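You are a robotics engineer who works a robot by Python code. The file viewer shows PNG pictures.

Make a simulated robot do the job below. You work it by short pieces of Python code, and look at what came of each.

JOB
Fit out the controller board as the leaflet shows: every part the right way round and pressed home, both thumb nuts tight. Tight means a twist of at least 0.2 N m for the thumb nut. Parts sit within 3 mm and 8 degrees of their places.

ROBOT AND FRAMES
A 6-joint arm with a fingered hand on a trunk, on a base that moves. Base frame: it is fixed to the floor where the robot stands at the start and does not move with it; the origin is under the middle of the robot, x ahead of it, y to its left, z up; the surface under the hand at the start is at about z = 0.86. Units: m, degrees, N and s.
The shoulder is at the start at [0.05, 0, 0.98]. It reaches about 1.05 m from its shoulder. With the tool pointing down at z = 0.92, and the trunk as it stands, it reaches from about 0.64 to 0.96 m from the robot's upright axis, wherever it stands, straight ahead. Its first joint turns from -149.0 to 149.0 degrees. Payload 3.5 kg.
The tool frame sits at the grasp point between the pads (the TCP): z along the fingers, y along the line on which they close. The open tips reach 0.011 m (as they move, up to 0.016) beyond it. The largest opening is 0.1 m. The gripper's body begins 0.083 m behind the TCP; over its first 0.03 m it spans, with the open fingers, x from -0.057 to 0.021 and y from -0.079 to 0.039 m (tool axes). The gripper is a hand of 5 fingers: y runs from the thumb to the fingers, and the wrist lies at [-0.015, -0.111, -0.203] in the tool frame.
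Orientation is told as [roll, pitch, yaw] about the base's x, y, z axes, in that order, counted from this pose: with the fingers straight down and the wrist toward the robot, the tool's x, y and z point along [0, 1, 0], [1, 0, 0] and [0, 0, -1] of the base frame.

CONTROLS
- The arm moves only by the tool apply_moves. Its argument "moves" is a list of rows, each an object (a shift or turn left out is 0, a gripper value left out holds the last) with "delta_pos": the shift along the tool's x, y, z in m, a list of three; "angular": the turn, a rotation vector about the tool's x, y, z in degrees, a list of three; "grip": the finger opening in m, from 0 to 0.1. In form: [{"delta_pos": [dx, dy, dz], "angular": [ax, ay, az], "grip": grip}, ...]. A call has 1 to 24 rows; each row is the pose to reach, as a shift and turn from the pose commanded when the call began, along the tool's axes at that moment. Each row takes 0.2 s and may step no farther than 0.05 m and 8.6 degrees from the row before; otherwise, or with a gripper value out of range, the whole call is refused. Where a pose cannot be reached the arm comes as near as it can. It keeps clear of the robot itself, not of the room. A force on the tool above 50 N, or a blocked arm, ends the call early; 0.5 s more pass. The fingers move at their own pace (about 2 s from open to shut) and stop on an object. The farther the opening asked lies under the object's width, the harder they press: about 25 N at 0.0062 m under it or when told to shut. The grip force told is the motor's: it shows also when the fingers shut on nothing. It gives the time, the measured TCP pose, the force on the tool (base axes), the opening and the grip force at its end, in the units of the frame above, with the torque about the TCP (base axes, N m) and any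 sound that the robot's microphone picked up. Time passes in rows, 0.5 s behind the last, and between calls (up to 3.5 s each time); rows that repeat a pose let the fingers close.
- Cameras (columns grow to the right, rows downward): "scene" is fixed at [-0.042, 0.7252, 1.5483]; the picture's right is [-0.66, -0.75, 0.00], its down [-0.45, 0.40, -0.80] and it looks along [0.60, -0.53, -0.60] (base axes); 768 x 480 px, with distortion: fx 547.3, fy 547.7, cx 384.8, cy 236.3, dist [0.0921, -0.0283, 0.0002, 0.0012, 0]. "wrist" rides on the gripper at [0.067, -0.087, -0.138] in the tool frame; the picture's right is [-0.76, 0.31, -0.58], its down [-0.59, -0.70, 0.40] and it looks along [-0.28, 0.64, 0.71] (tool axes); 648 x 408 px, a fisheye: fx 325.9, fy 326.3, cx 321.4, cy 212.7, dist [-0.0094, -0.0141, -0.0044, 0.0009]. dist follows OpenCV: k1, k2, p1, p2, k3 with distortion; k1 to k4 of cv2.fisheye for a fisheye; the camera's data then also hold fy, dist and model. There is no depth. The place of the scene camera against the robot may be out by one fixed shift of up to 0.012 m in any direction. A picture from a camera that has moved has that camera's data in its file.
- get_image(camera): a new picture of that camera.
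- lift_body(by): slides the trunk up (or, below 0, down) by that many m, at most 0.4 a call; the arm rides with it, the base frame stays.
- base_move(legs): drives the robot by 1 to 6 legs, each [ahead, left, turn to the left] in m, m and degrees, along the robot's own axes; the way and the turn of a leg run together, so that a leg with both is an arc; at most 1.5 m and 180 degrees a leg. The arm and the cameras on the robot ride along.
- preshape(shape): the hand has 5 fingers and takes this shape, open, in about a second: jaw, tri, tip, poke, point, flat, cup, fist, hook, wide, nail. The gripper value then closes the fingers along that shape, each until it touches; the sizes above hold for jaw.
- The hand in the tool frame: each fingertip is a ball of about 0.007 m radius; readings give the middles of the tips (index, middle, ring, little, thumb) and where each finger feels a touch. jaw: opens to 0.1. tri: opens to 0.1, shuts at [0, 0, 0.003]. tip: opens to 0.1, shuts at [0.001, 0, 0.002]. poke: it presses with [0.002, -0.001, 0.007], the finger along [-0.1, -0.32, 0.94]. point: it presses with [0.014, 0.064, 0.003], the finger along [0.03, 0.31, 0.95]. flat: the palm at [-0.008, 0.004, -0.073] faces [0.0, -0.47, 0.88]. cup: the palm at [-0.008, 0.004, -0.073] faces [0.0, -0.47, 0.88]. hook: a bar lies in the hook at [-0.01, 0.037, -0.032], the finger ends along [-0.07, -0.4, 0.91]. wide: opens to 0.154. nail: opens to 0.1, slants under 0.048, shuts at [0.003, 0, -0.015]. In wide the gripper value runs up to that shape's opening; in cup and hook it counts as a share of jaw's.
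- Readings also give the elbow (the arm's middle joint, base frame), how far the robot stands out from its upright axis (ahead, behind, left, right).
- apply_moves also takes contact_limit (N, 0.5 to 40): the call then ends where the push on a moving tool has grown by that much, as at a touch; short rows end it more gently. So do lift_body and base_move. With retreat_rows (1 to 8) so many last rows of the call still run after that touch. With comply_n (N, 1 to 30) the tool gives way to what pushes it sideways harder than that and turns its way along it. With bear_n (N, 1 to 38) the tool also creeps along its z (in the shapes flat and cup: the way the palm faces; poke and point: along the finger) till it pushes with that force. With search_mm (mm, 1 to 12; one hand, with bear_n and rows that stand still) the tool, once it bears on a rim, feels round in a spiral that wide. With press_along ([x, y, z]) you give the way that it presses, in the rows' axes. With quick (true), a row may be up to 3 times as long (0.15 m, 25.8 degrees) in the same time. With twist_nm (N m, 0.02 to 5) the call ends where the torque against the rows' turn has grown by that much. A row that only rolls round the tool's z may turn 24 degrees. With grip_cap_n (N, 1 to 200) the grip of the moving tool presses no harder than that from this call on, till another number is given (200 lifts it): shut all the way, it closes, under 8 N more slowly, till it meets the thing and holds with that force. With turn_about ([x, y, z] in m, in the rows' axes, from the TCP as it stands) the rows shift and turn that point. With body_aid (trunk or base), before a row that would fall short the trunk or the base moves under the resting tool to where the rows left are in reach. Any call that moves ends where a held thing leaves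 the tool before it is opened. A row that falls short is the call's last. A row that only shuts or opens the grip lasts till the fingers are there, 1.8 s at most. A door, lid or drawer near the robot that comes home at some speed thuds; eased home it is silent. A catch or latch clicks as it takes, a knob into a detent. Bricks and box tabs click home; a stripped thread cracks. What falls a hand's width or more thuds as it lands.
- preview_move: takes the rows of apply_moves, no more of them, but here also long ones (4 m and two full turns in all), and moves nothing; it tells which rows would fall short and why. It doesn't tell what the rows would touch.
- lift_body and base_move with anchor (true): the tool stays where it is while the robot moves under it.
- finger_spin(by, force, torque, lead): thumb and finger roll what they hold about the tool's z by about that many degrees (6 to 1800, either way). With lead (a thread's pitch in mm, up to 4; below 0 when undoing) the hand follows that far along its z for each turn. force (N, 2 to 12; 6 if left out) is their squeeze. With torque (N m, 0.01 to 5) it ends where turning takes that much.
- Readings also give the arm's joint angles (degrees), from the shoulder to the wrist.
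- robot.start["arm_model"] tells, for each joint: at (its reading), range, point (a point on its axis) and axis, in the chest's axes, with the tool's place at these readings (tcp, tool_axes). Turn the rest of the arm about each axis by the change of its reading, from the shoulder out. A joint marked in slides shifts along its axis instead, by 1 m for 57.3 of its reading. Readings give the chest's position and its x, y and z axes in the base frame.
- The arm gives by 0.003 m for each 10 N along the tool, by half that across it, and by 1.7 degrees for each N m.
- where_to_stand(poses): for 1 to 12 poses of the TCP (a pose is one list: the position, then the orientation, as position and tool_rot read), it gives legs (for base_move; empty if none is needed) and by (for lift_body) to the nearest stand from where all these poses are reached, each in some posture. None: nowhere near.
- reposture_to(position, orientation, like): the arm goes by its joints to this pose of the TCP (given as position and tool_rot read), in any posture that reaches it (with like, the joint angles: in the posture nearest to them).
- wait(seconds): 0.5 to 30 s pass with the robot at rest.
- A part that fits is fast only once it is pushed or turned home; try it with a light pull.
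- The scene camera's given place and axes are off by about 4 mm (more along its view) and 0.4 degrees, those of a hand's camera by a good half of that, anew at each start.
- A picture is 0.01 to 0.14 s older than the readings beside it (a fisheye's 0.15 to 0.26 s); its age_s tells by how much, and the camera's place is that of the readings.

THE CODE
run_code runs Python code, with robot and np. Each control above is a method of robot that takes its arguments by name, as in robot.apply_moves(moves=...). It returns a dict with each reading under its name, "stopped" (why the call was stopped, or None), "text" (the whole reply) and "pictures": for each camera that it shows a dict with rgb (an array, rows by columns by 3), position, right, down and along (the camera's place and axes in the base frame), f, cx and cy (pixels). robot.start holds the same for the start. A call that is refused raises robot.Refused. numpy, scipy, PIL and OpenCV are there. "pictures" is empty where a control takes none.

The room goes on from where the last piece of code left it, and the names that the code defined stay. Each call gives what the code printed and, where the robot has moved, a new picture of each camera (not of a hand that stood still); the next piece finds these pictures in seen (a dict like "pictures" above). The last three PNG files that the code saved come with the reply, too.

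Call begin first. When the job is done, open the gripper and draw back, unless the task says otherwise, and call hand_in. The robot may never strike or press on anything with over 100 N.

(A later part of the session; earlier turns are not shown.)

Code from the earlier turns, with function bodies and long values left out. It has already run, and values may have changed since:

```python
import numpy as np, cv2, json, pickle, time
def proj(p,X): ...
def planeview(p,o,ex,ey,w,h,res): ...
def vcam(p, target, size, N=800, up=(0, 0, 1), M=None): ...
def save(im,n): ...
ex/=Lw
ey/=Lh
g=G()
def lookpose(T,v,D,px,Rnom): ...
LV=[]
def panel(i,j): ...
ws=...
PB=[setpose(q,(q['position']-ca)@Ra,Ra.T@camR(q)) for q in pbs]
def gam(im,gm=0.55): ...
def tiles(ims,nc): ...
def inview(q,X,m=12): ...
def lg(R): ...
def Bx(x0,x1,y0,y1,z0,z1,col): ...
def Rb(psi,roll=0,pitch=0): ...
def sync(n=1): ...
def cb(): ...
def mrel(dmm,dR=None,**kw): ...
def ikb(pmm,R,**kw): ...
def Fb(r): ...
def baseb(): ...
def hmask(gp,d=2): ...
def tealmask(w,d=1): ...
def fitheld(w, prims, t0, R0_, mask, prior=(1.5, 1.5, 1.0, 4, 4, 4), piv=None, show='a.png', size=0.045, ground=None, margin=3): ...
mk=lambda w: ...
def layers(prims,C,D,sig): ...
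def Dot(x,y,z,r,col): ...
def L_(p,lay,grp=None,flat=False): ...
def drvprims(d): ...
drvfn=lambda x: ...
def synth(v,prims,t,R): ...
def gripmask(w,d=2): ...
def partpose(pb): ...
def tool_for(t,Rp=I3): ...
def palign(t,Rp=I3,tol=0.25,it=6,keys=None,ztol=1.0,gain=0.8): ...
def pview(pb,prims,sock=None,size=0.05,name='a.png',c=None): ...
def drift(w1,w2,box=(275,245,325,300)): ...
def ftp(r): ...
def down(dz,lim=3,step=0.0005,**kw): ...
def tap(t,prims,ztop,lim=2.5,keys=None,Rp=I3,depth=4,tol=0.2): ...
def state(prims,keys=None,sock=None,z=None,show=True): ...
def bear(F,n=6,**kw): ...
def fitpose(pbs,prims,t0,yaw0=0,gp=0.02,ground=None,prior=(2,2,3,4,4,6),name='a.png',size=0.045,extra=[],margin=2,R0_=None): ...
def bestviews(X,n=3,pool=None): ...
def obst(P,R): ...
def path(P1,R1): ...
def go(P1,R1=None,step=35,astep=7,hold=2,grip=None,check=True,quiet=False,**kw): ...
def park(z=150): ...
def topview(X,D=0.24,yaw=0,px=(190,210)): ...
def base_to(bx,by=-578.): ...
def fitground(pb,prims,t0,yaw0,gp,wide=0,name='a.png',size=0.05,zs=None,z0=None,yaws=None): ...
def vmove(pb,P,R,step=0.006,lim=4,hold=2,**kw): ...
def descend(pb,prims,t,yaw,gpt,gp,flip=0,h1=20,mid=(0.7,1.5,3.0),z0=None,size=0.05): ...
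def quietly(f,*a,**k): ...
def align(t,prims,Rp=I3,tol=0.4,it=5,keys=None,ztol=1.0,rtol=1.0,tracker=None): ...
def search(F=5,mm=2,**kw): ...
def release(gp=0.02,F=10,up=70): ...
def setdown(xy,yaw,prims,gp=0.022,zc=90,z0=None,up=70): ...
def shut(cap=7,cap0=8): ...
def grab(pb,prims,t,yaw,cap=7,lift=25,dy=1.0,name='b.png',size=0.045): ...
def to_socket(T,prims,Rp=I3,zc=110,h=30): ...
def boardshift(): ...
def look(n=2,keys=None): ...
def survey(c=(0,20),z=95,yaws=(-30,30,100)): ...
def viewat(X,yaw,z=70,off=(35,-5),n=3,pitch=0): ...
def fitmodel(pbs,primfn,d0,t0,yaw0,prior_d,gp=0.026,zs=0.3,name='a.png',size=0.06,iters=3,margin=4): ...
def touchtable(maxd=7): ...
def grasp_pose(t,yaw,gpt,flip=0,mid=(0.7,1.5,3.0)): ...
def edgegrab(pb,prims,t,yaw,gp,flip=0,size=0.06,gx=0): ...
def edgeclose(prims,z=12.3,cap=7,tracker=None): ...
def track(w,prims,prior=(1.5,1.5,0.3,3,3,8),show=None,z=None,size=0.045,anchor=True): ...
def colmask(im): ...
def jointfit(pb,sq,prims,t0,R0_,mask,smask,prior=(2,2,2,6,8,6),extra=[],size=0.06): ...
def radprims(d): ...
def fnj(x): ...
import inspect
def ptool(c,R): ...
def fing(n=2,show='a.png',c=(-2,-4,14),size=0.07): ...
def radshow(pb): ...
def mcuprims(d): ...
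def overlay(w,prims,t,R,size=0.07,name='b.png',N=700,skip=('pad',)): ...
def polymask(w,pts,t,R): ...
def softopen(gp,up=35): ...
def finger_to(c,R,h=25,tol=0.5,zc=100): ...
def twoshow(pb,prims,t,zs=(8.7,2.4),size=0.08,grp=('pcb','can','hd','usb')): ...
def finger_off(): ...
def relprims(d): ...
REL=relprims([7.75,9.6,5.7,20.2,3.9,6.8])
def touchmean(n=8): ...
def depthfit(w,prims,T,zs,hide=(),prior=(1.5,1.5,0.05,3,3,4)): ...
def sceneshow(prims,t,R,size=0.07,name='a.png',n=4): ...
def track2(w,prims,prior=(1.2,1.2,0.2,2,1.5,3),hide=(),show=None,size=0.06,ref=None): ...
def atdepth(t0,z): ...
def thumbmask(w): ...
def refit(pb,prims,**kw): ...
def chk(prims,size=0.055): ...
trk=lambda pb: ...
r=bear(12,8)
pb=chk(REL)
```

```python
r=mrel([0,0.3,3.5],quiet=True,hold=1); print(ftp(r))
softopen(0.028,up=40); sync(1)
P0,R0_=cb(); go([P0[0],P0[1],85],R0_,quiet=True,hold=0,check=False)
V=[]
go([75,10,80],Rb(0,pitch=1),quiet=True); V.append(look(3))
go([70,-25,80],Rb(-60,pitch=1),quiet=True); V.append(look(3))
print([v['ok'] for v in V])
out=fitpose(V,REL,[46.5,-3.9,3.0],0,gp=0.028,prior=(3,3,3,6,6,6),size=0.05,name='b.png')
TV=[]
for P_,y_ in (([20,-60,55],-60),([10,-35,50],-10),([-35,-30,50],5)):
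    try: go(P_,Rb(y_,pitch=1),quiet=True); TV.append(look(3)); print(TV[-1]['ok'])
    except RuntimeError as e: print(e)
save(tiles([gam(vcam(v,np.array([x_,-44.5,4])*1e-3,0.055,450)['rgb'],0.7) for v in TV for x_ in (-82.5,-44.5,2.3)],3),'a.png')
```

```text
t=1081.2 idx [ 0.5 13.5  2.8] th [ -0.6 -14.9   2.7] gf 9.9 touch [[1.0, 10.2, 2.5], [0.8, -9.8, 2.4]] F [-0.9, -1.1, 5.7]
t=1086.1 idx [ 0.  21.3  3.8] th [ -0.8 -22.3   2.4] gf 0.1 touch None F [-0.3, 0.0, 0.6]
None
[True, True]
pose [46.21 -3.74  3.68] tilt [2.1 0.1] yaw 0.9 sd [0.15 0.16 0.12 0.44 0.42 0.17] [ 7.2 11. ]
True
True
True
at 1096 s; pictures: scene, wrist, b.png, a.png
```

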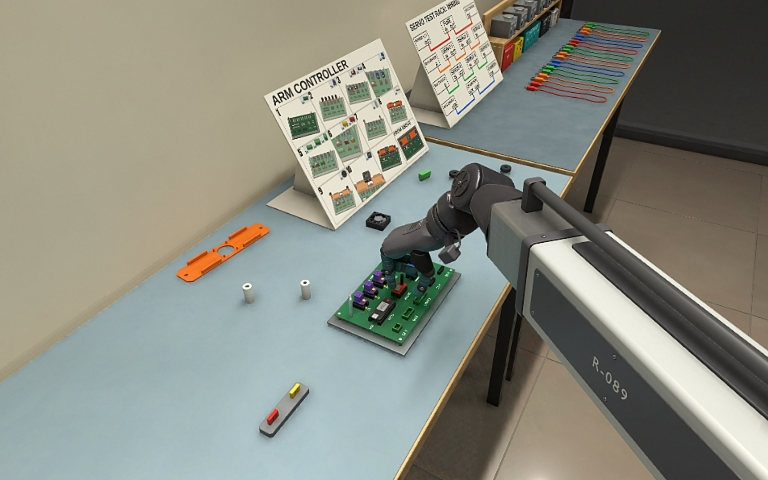

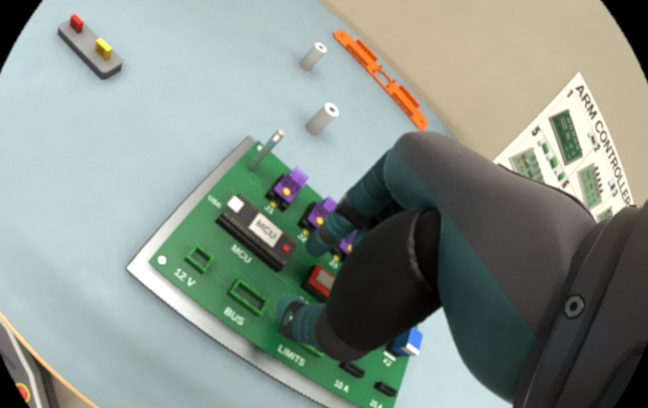

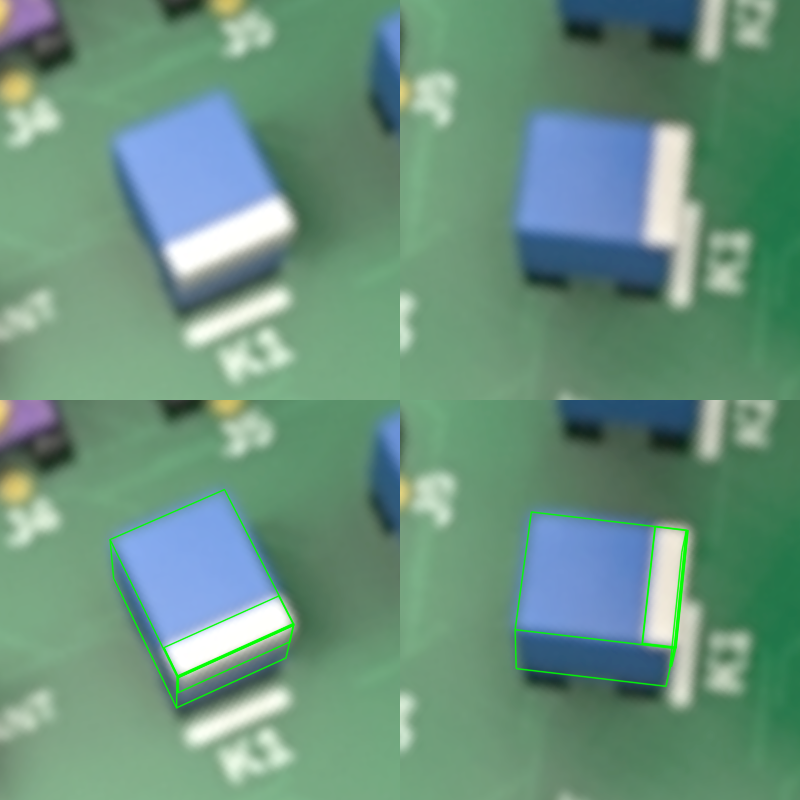

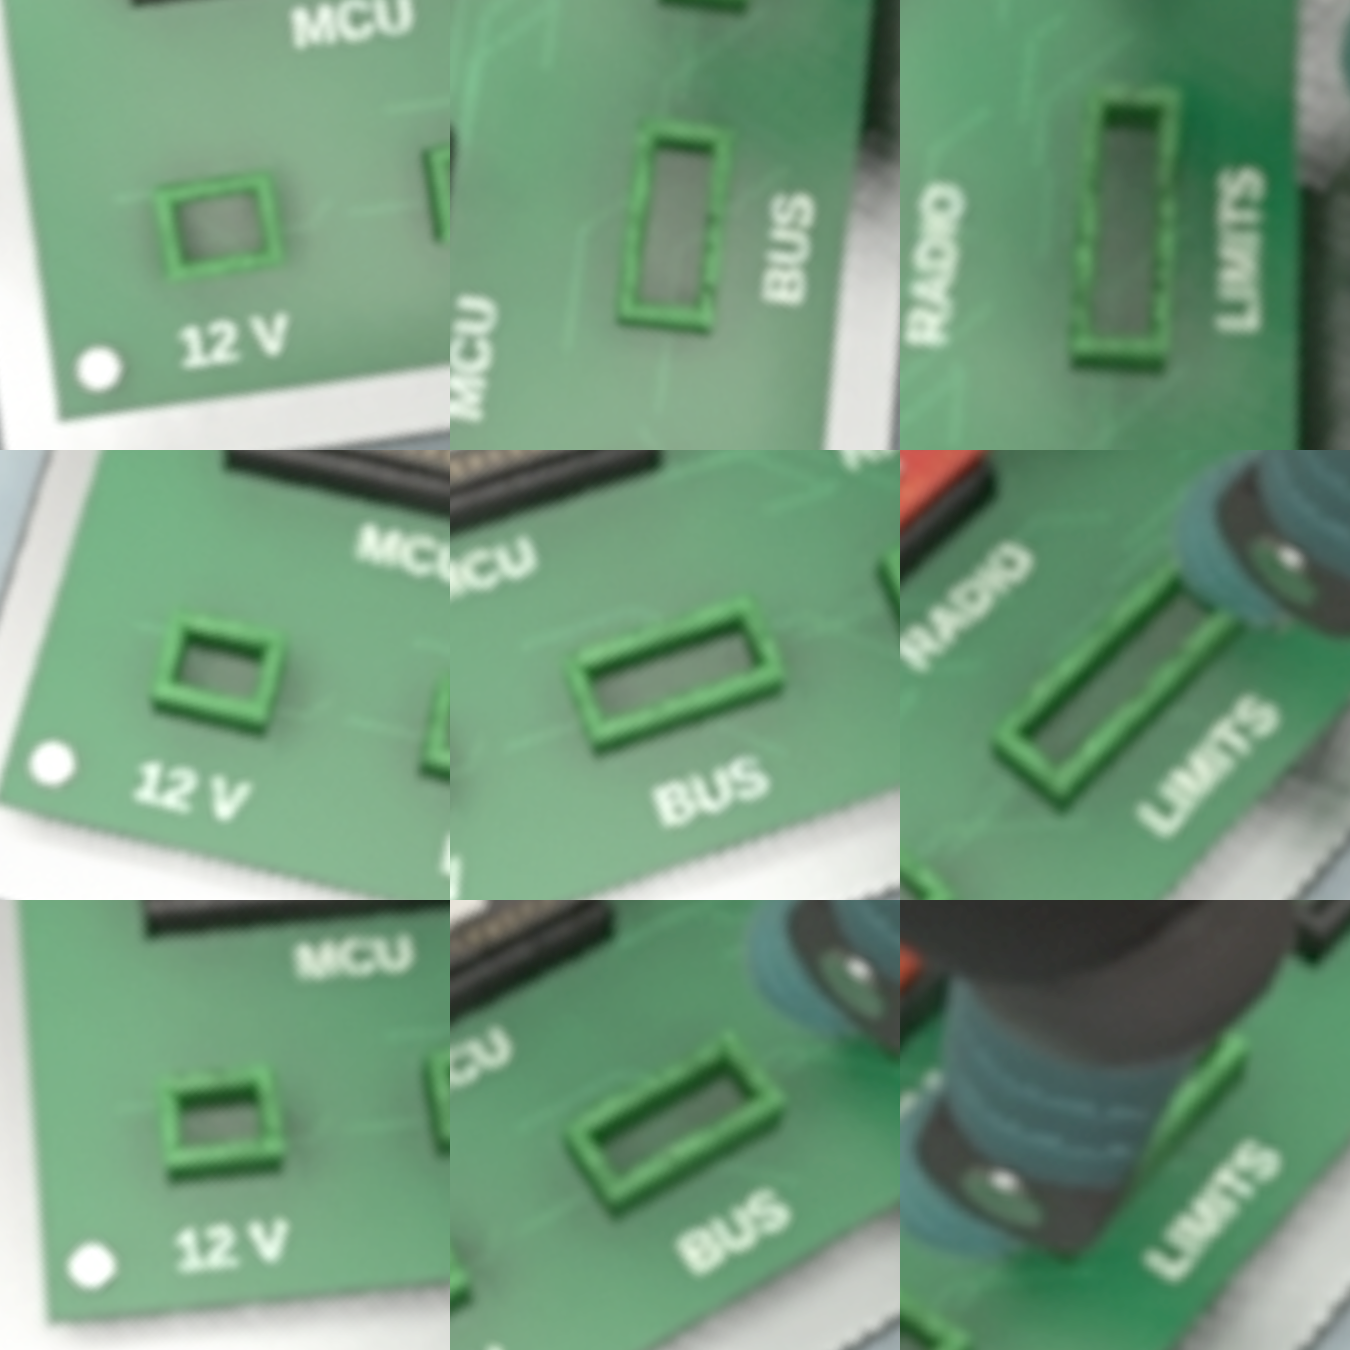

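```python
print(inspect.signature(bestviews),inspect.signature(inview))
def sockprims(d):
    L,W,th,h=d; c=(90,170,90)
    return [L_(Bx(-L+th,L-th,-W+th,W-th,0,0.1,(90,130,90)),0,'floor'),
            L_(Bx(-L,L,W-th,W,0,h,c),1,'w1'),L_(Bx(-L,L,-W,-W+th,0,h,c),1,'w2'),L_(Bx(-L,-L+th,-W+th,W-th,0,h,c),1,'w3'),L_(Bx(L-th,L,-W+th,W-th,0,h,c),1,'w4')]
def visible(q,X,r=22,gp=0.028):
    uv=proj(q,np.array([X],float)*1e-3)[0]; H,W=q['rgb'].shape[:2]
    if not(r<uv[0]<W-r and r<uv[1]<H-r): return False
    m=hmask(gp,3); u,v=int(uv[0]),int(uv[1]); return not m[v-r:v+r,u-r:u+r].any() and np.hypot(uv[0]-324,uv[1]-204)<300
TS={}
for nm,x_,L in (('2',-82.5,7.2),('4',-44.5,12.3),('6',2.3,17.4)):
    X=[x_,-44.5,4]; vs=[q for q in list(TV)+list(PB)+V if q.get('ok',True) and visible(q,X,r=int(L*1.7)+6)]
    vs=sorted(vs,key=lambda q:np.linalg.norm(q['position']-np.array(X)*1e-3))[:5]
    for q in vs: q['ok']=True
    x=fitmodel(vs,sockprims,[L,6,2,5.5],[x_,-44.5,0],0,[1.5,1.5,0.7,2],gp=0.028,zs=0.01,size=0.045,name='a.png' if nm=='6' else ('b.png' if nm=='2' else 'c.png'),margin=2,iters=3); TS[nm]=x
```

```text
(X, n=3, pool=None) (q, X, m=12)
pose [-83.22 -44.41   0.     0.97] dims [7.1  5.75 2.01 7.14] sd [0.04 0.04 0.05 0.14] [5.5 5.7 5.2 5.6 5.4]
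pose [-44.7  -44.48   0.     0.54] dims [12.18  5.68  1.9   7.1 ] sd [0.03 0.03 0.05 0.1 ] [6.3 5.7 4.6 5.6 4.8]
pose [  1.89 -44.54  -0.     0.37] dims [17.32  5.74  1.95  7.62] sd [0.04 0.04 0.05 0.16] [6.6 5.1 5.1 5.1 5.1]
at 1096 s; pictures: b.png, c.png, a.png
```

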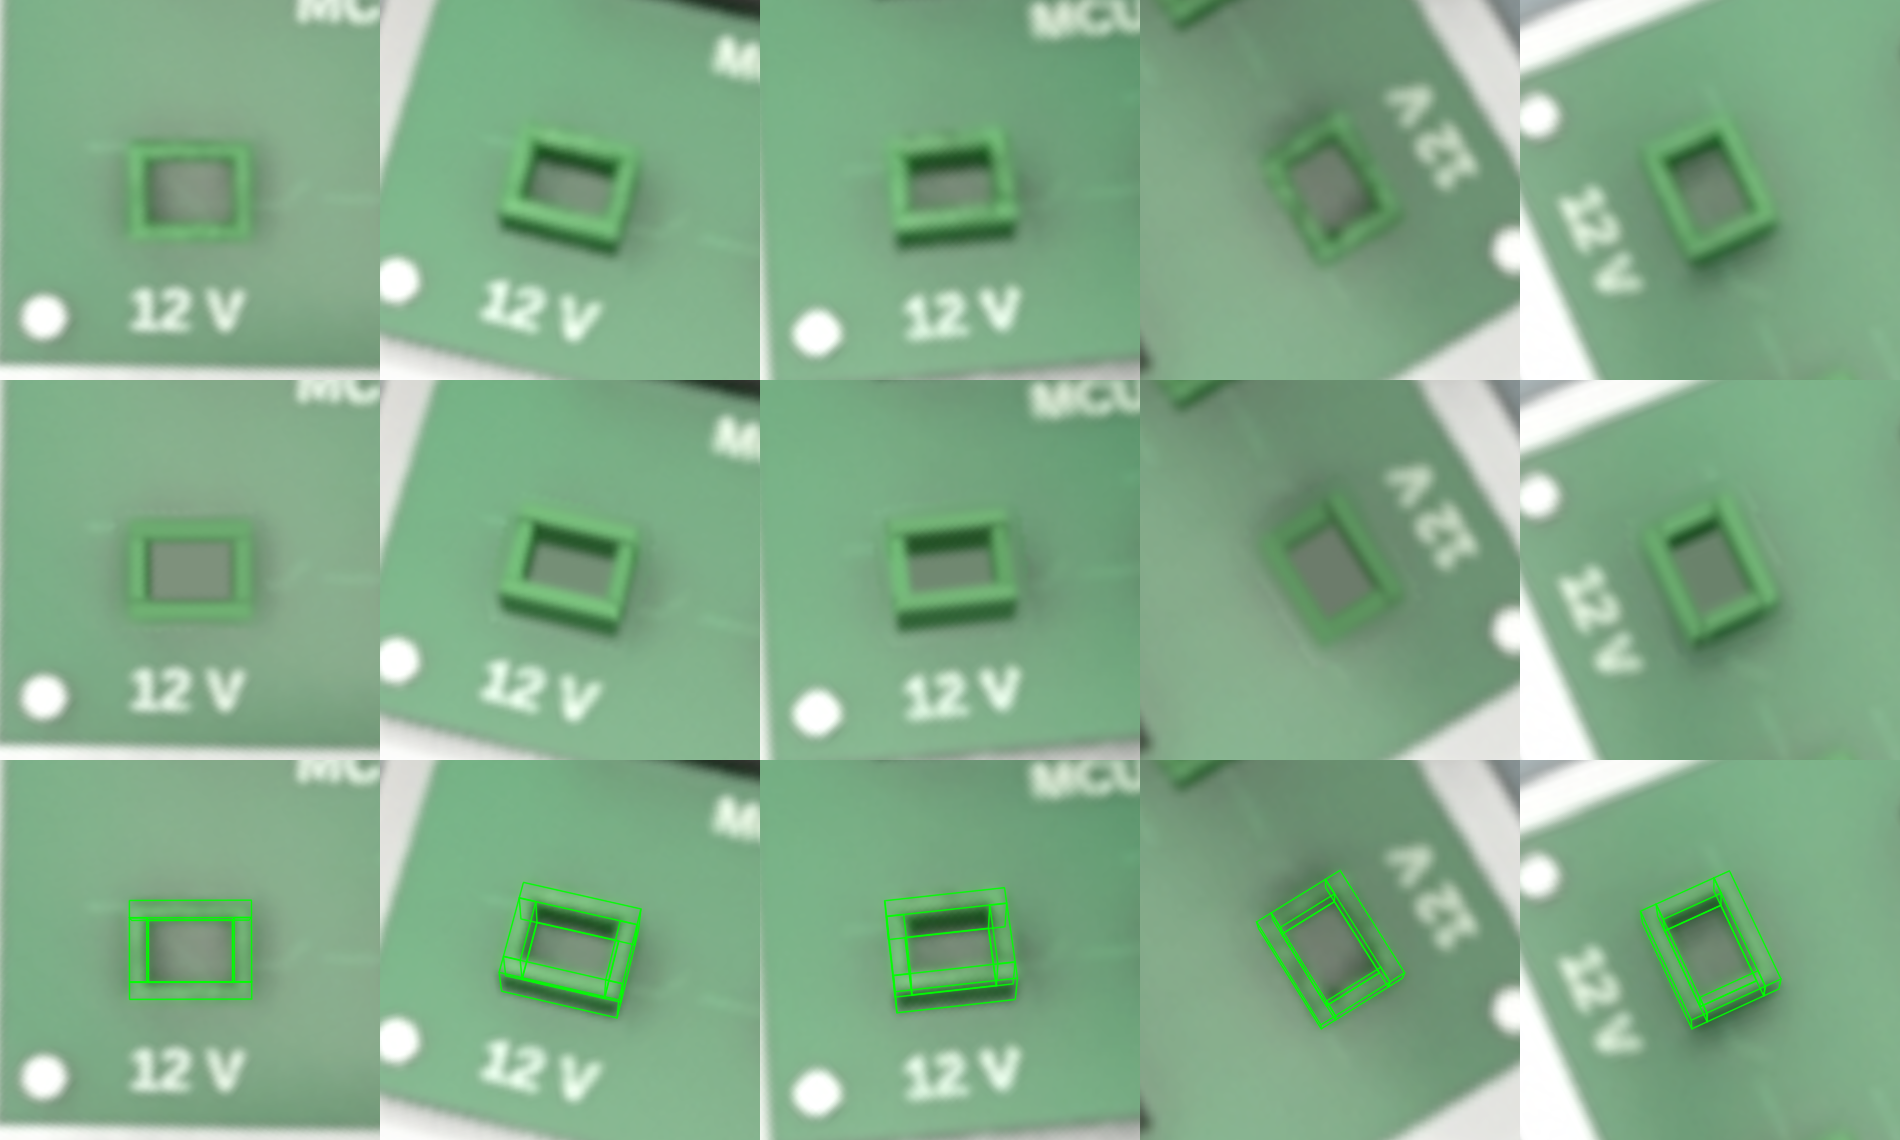

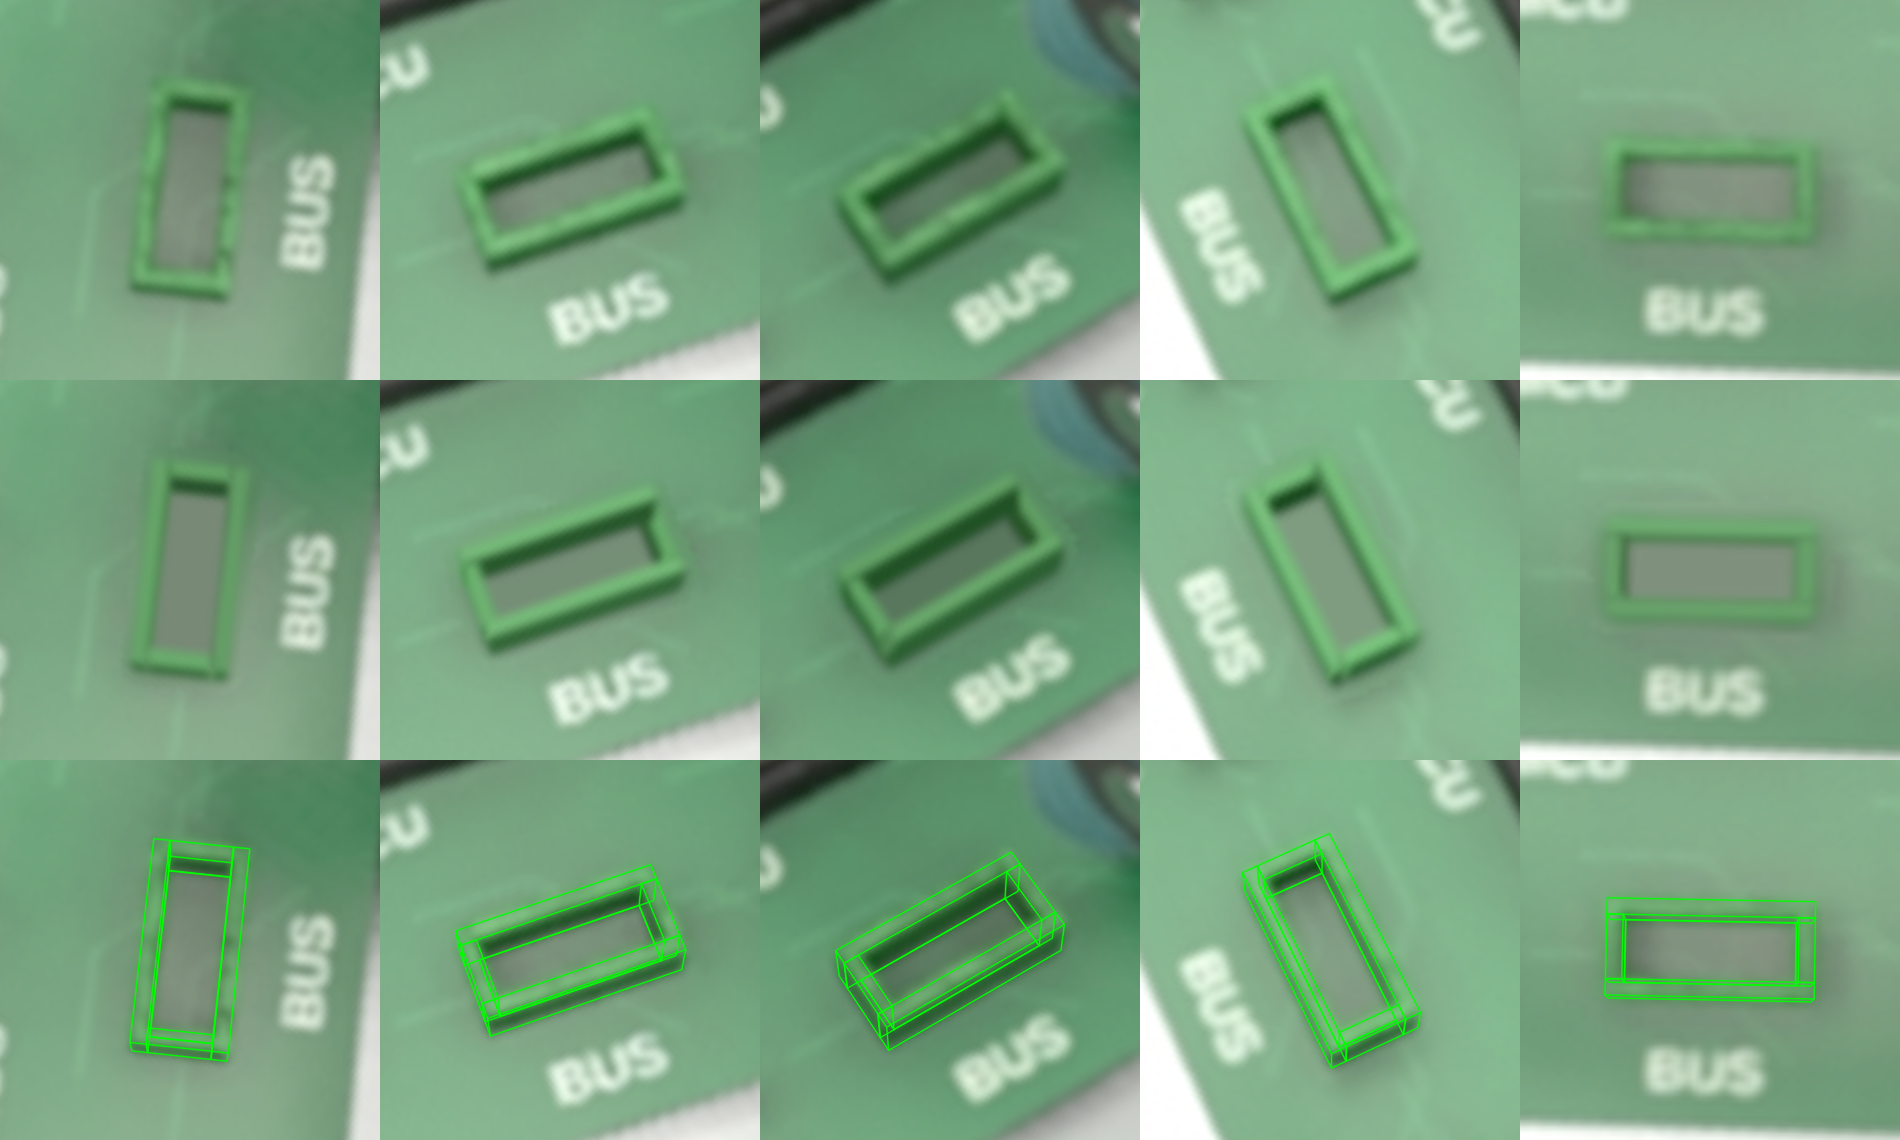

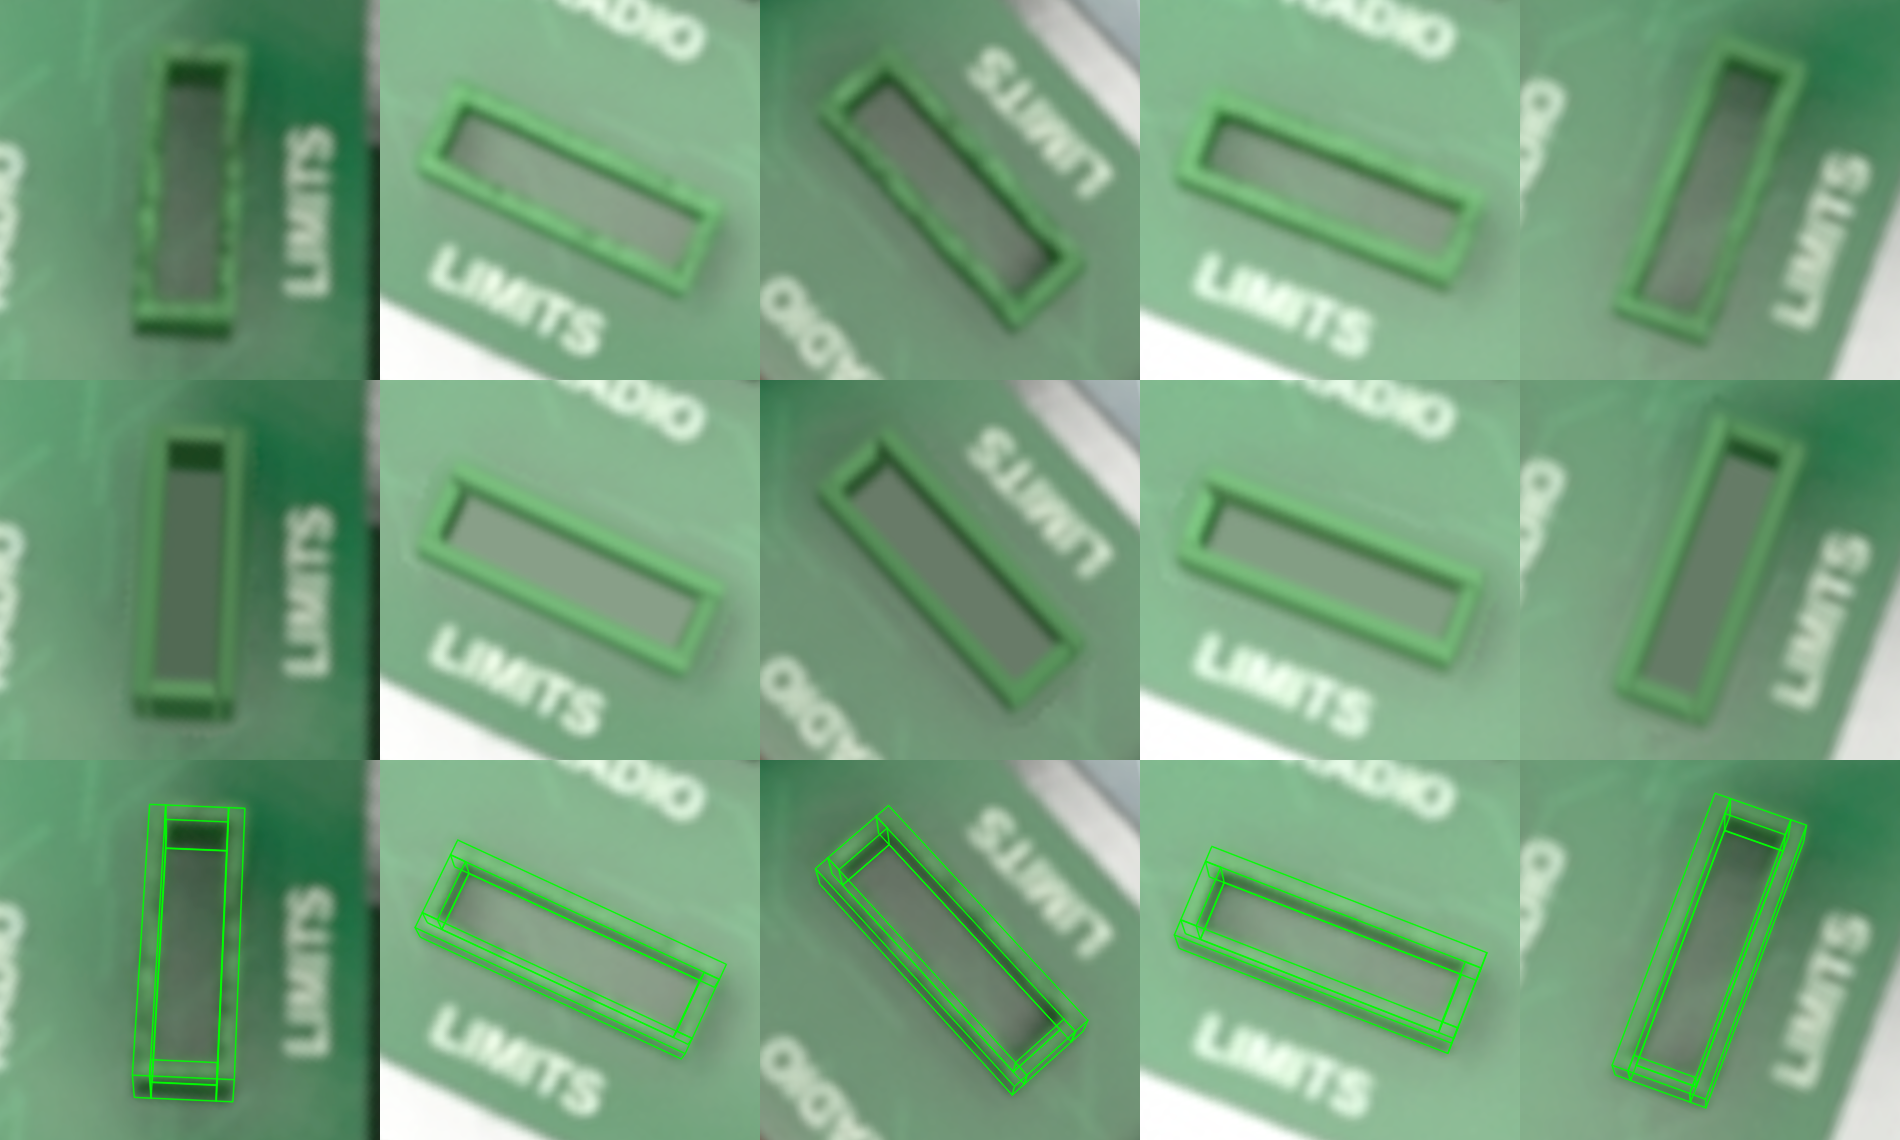

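```python
def ikat(b,P,R):
    d=np.array(b,float)-baseb(); k=ikb(np.array(P,float)-[d[0],d[1],0],R); return k
def reach(b,P,yaws): return ' '.join('%d:%s'%(y,('%.2f/%d'%(k['L'],k['bend'])) if (k:=ikat(b,P,Rb(y)))['ok'] else '-') for y in yaws)
for b in ((-405,-578),(-470,-578),(-100,-578),(0,-578),(100,-578),(380,-578),(450,-578)):
    print('base',b)
    for nm,P in (('12V',(-83,-44.5,15)),('LIM',(2,-44.5,15))): print('  ',nm,reach(b,P,(0,180)))
    for nm,P in (('p6',(401,148,-5)),('p4',(402,-6,-5)),('p2',(319,-77,-5))): print('  ',nm,reach(b,P,range(-180,180,30)))
```

```text
base (-405, -578)
   12V 0:0.51/53 180:-
   LIM 0:0.57/58 180:0.72/112
   p6 -180:- -150:- -120:- -90:- -60:- -30:- 0:- 30:- 60:- 90:- 120:- 150:-
   p4 -180:- -150:- -120:- -90:- -60:- -30:- 0:- 30:- 60:- 90:- 120:- 150:-
   p2 -180:- -150:- -120:0.80/70 -90:0.76/52 -60:0.75/44 -30:0.77/51 0:- 30:- 60:- 90:- 120:- 150:-
base (-470, -578)
   12V 0:0.56/57 180:-
   LIM 0:0.62/60 180:0.76/111
   p6 -180:- -150:- -120:- -90:- -60:- -30:- 0:- 30:- 60:- 90:- 120:- 150:-
   p4 -180:- -150:- -120:- -90:- -60:- -30:- 0:- 30:- 60:- 90:- 120:- 150:-
   p2 -180:- -150:- -120:- -90:- -60:0.81/44 -30:- 0:- 30:- 60:- 90:- 120:- 150:-
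base (-100, -578)
   12V 0:- 180:-
   LIM 0:- 180:-
   p6 -180:- -150:- -120:- -90:0.78/65 -60:0.74/48 -30:0.74/44 0:0.77/55 30:- 60:- 90:- 120:- 150:-
   p4 -180:- -150:0.76/97 -120:0.70/79 -90:0.65/59 -60:0.62/44 -30:0.63/44 0:0.67/59 30:0.73/78 60:0.78/95 90:- 120:- 150:-
   p2 -180:0.70/110 -150:0.65/97 -120:0.60/79 -90:0.55/59 -60:0.52/42 -30:0.53/42 0:0.56/58 30:0.62/77 60:0.67/94 90:0.72/108 120:- 150:-
base (0, -578)
   12V 0:- 180:-
   LIM 0:- 180:-
   p6 -180:- -150:- -120:0.79/87 -90:0.73/68 -60:0.69/50 -30:0.69/43 0:0.71/52 30:0.76/70 60:- 90:- 120:- 150:-
   p4 -180:0.75/112 -150:0.70/100 -120:0.65/83 -90:0.60/63 -60:0.56/45 -30:0.56/41 0:0.60/55 30:0.65/74 60:0.71/92 90:0.75/106 120:- 150:-
   p2 -180:0.65/112 -150:0.61/100 -120:0.55/84 -90:0.50/63 -60:- -30:- 0:0.49/52 30:0.54/72 60:0.60/90 90:0.65/104 120:- 150:-
base (100, -578)
   12V 0:- 180:-
   LIM 0:- 180:-
   p6 -180:- -150:- -120:0.75/91 -90:0.70/72 -60:0.65/53 -30:0.64/42 0:0.66/48 30:0.70/65 60:0.76/84 90:- 120:- 150:-
   p4 -180:- -150:0.66/103 -120:0.61/87 -90:0.55/67 -60:0.52/48 -30:0.51/39 0:0.53/50 30:0.58/69 60:0.64/87 90:0.69/103 120:- 150:-
   p2 -180:- -150:0.57/104 -120:0.52/89 -90:- -60:- -30:- 0:- 30:- 60:0.53/84 90:0.58/100 120:0.61/111 150:-
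base (380, -578)
   12V 0:0.59/59 180:0.77/111
   LIM 0:0.53/55 180:0.72/112
   p6 -180:- -150:- -120:0.73/103 -90:0.68/86 -60:0.62/67 -30:0.58/48 0:0.58/41 30:0.61/52 60:0.66/70 90:0.71/88 120:0.76/104 150:-
   p4 -180:- -150:0.62/112 -120:0.58/101 -90:0.53/85 -60:- -30:- 0:- 30:- 60:0.51/70 90:0.57/88 120:0.61/103 150:-
   p2 -180:- -150:- -120:0.53/105 -90:- -60:- -30:- 0:- 30:- 60:- 90:- 120:0.53/98 150:0.57/109
base (450, -578)
   12V 0:0.65/62 180:-
   LIM 0:0.58/58 180:0.76/111
   p6 -180:- -150:- -120:0.74/105 -90:0.69/90 -60:0.63/71 -30:0.59/51 0:0.58/41 30:0.60/48 60:0.65/66 90:0.70/85 120:0.76/101 150:-
   p4 -180:- -150:- -120:0.60/105 -90:0.54/90 -60:0.49/71 -30:- 0:- 30:- 60:0.50/65 90:0.55/84 120:0.60/100 150:0.64/111
   p2 -180:- -150:- -120:0.56/108 -90:0.51/95 -60:- -30:- 0:- 30:- 60:- 90:- 120:0.54/94 150:0.57/107
at 1096 s; pictures: none, as the robot has not moved
```

```python
P0,R0_=cb(); go([P0[0],P0[1],130],R0_,quiet=True,hold=0,check=False)
go([-60,0,130],Rb(-30),quiet=True,hold=0)
base_to(0,-578); print(baseb(),cb()[0])
pb=look(2); print(pb['ok'])
PV={'2':[],'4':[],'6':[]}; PP={'2':(319,-77),'4':(402,-6),'6':(401,148)}
for k,ys in (('2',(-120,30,90)),('4',(75,0,-70,-140)),('6',(-110,-50,20))):
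    for y_ in ys:
        try: PV[k].append(viewat(PP[k],y_,z=30,off=(22,22)))
        except RuntimeError as e: print(k,y_,e)
ims=[]
for k in PV:
    row=[gam(vcam(v,np.array([*PP[k],-11])*1e-3,0.06,400)['rgb'],0.7) for v in PV[k]]; ims+=row+[np.zeros_like(row[0])]*(4-len(row))
save(tiles(ims,4),'a.png'); print({k:[v['ok'] for v in PV[k]] for k in PV})
```

```text
base [  -1. -577.] [-0.0548, 0.047, 18.9] tool [338.3   3.4 130.9]
[  -1.4728 -577.0265] [338.3035   3.3859 130.9319]
False
{'2': [False, False, False], '4': [False, False, False, False], '6': [False, False, False]}
at 1131 s; pictures: scene, wrist, a.png
```

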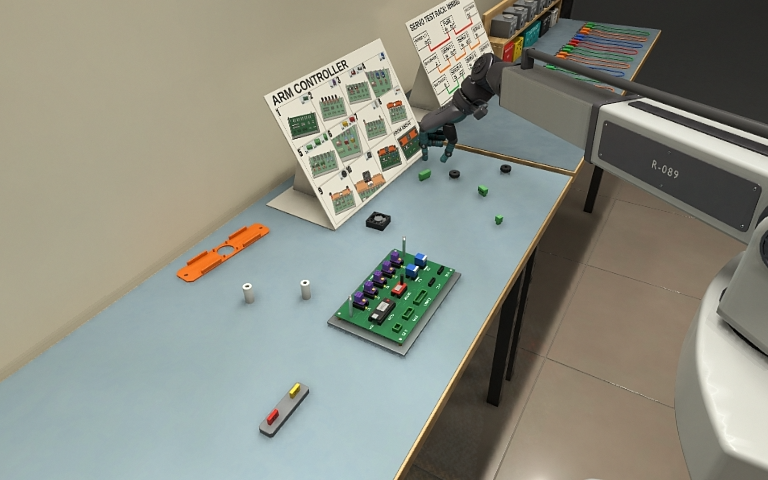

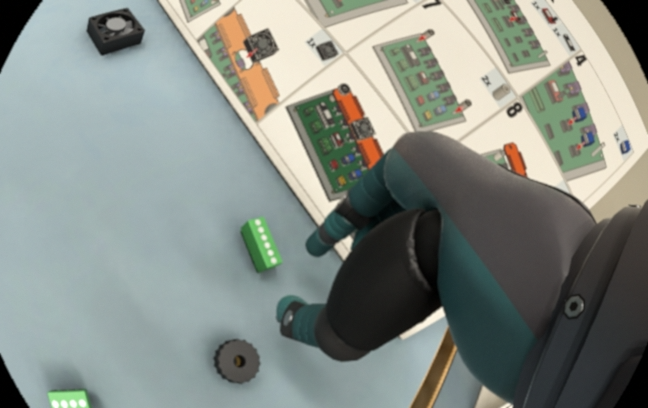

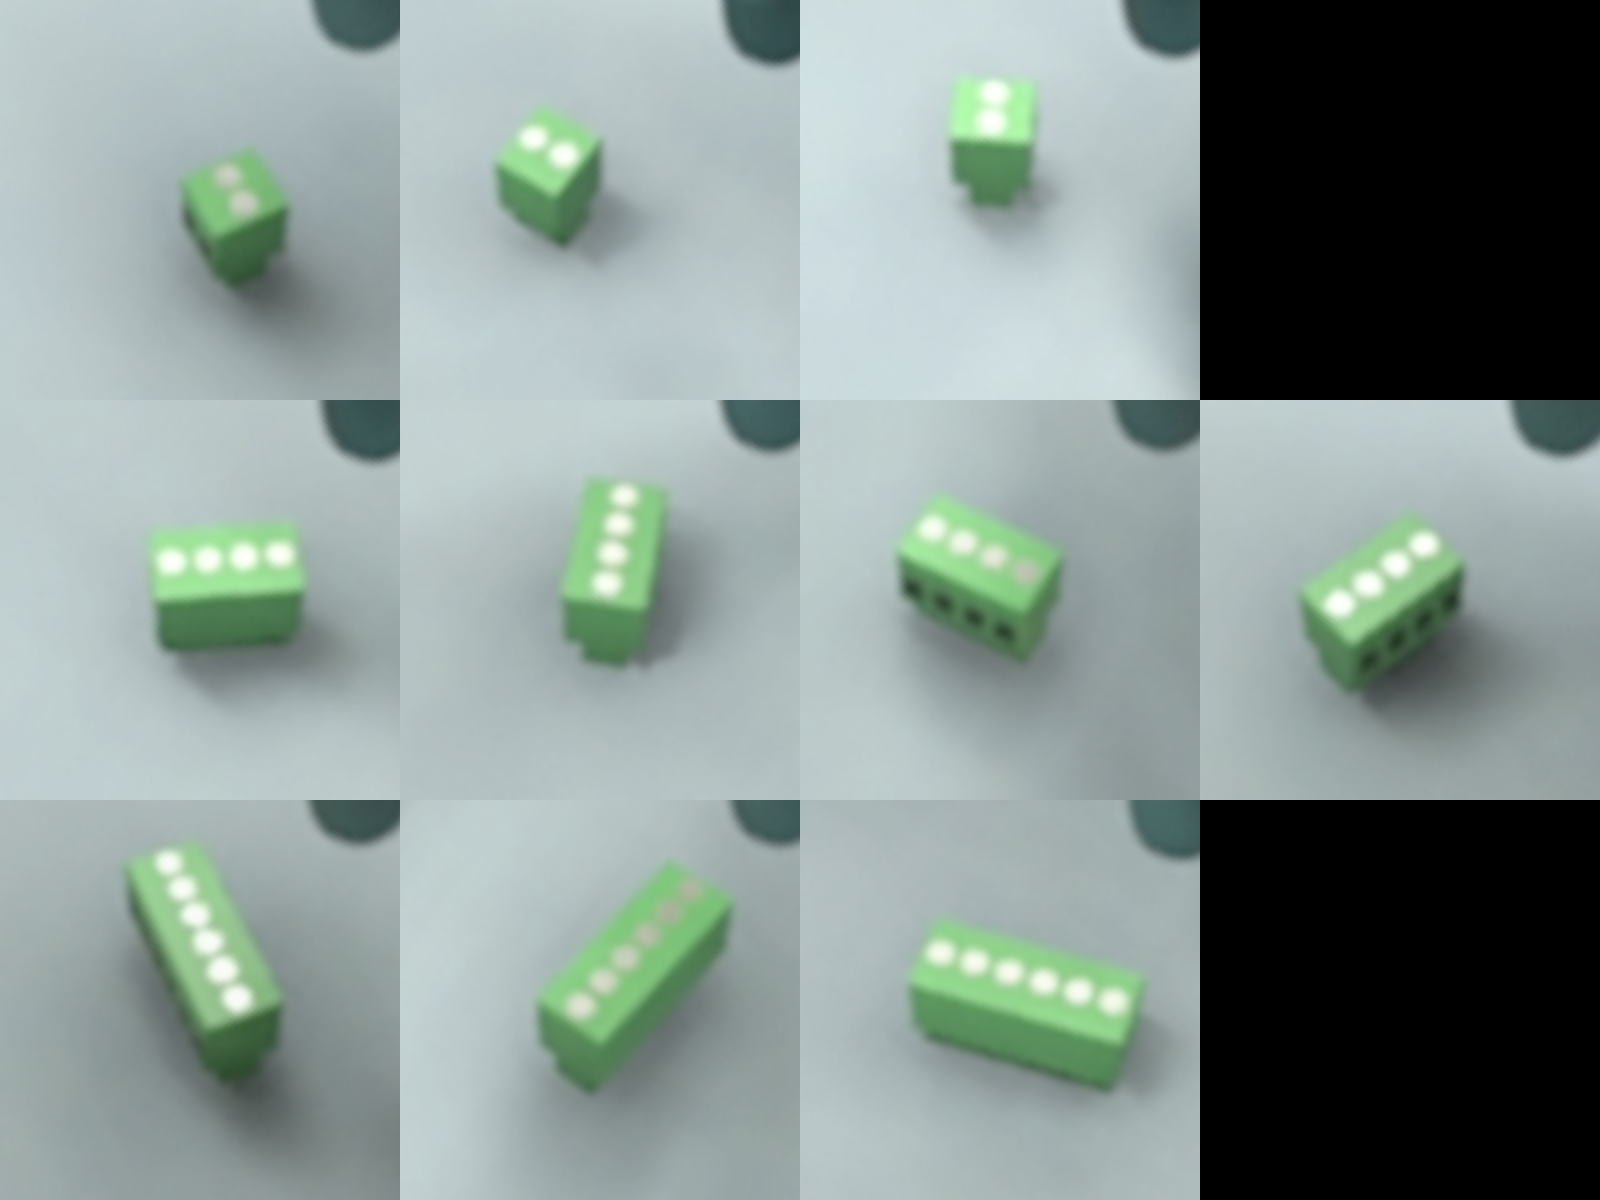

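```python
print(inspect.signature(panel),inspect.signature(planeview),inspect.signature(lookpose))
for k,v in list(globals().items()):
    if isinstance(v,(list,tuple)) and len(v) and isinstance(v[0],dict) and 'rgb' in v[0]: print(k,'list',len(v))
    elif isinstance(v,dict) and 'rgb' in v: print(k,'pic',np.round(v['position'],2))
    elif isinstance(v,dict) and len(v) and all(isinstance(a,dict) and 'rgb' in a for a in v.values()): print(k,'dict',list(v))
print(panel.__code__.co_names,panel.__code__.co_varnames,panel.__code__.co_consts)
import os; print(sorted(os.listdir('.'))[:60])
for b in ((0,-578),(-100,-578),(-200,-578),(100,-578),(200,-578)):
    print(b,'12V',reach(b,(-83,-44.5,15),(-90,90)),'LIM',reach(b,(2,-44.5,15),(-90,90)),'p2',reach(b,(319,-77,-5),(68,-112)),'p6',reach(b,(401,148,-5),(71,-109)))
```

```text
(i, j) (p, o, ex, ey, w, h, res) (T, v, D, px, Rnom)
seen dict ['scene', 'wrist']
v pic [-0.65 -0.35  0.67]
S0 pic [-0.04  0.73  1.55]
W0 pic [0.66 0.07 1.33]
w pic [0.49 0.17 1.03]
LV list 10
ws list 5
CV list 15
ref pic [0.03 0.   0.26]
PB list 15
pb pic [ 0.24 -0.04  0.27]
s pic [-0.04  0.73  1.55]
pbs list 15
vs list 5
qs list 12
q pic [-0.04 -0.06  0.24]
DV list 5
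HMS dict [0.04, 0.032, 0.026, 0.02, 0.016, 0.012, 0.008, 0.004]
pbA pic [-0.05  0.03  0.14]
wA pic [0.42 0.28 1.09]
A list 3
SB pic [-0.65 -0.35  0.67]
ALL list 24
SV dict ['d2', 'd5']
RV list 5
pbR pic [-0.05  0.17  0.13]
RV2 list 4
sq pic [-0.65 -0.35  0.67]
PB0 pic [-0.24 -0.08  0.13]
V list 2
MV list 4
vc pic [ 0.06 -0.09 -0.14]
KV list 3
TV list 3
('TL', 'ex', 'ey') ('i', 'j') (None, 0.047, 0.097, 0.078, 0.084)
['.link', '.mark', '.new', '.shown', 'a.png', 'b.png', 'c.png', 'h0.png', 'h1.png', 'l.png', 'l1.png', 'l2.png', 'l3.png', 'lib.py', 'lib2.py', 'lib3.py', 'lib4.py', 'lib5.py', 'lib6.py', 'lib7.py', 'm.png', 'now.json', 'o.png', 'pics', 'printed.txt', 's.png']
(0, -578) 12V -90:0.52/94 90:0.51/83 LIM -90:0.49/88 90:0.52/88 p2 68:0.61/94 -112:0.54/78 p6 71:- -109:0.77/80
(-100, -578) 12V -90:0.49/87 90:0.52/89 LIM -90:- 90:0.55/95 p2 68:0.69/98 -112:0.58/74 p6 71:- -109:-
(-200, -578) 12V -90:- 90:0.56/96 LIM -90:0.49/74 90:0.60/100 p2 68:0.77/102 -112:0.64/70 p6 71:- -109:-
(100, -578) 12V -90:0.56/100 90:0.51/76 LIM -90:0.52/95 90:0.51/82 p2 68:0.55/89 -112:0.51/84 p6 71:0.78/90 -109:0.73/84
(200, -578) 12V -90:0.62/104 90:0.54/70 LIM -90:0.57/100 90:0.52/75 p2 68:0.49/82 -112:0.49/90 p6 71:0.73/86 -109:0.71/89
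at 1131 s; pictures: none, as the robot has not moved
```

```python
def leaf(pics,i,j,res=0.00012,n=2):
    c=panel(i,j); o=c-ex*0.052-ey*0.046
    sc=[]
    for q in pics:
        try: uv=proj(q,c[None])[0]
        except: continue
        if 70<uv[0]<300 and 60<uv[1]<350: sc.append((np.linalg.norm(q['position']-c),q))
    sc.sort(key=lambda a:a[0]); print([round(a[0],3) for a in sc])
    return [planeview(q,o,ex,ey,0.104,0.092,res) for d,q in sc[:n]]
print(panel(0,0),panel(1,0),panel(0,1))
pics=list(LV)+list(ws)
a=leaf(pics,0,1); b=leaf(pics,1,0)
ims=[x if isinstance(x,np.ndarray) else x['rgb'] for x in a+b]
save(tiles(ims,2),'a.png')
```

```text
[0.8405 0.1733 1.0659] [0.8011 0.1604 0.9928] [0.8707 0.0811 1.0659]
[np.float64(0.202)]
[np.float64(0.188)]
at 1131 s; pictures: a.png
```

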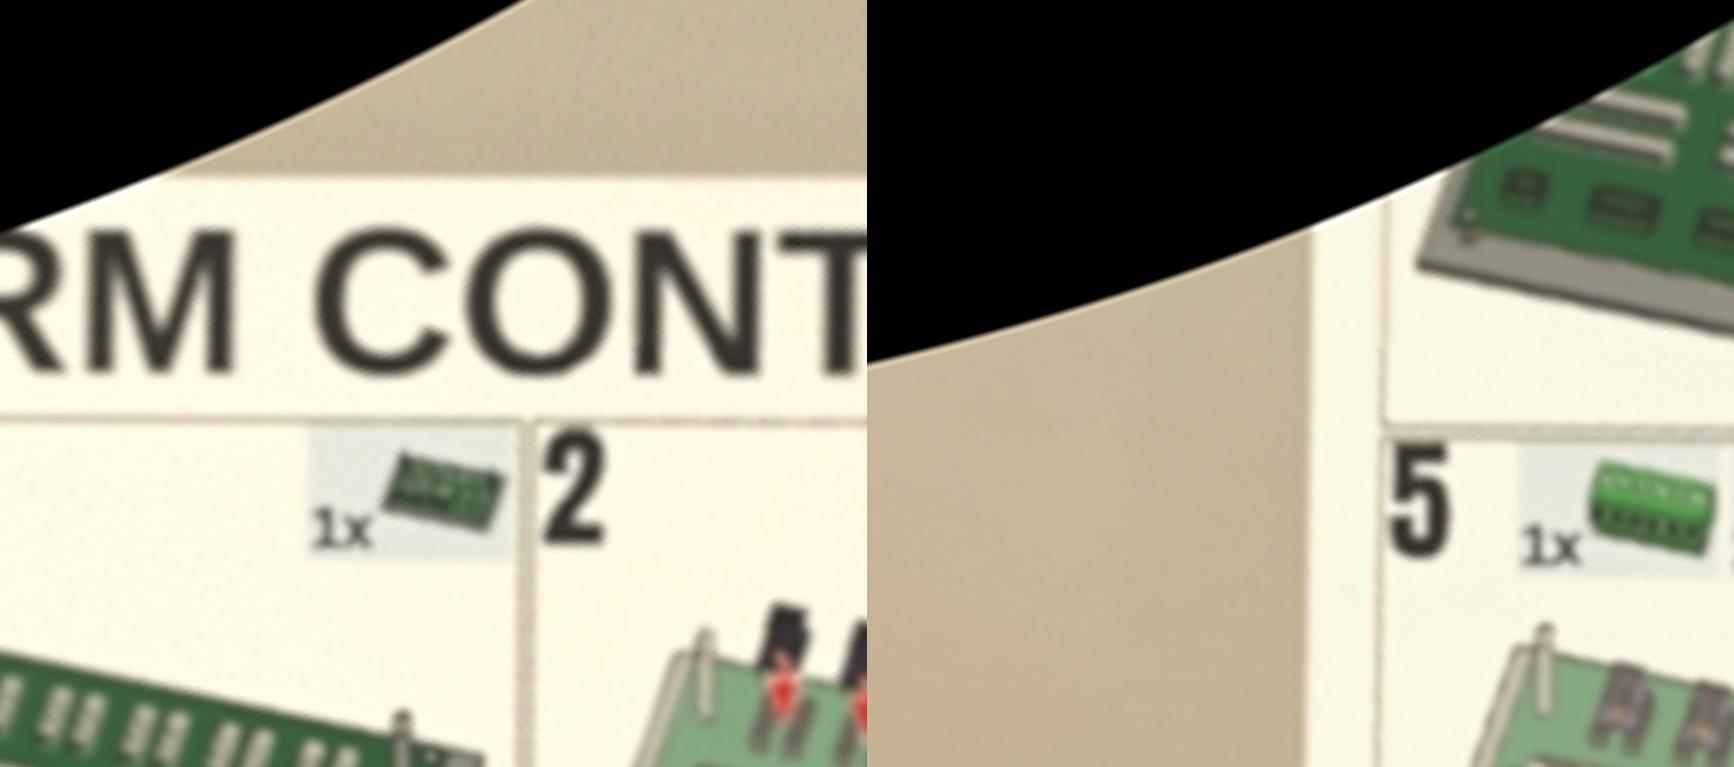

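```python
def leaf(pics,i,j,res=0.00012,n=1):
    o=panel(i,j); c=o+ex*0.048+ey*0.042
    sc=[]
    for q in pics:
        uv=proj(q,c[None])[0]
        if 70<uv[0]<300 and 60<uv[1]<350: sc.append((np.linalg.norm(q['position']-c),q))
    sc.sort(key=lambda a:a[0]); print([round(a[0],3) for a in sc])
    return [planeview(q,o,ex,ey,0.098,0.086,res) for d,q in sc[:n]]
ims=leaf(pics,1,0)+leaf(pics,2,2)+leaf(pics,1,1)+leaf(pics,2,3)
save(tiles([x if isinstance(x,np.ndarray) else x['rgb'] for x in ims],2),'a.png')
```

```text
[np.float64(0.192), np.float64(0.199), np.float64(0.2), np.float64(0.203), np.float64(0.238)]
[np.float64(0.21)]
[np.float64(0.193), np.float64(0.199), np.float64(0.204), np.float64(0.251)]
[np.float64(0.208), np.float64(0.208), np.float64(0.208), np.float64(0.208), np.float64(0.208), np.float64(0.208), np.float64(0.231)]
at 1131 s; pictures: a.png
```

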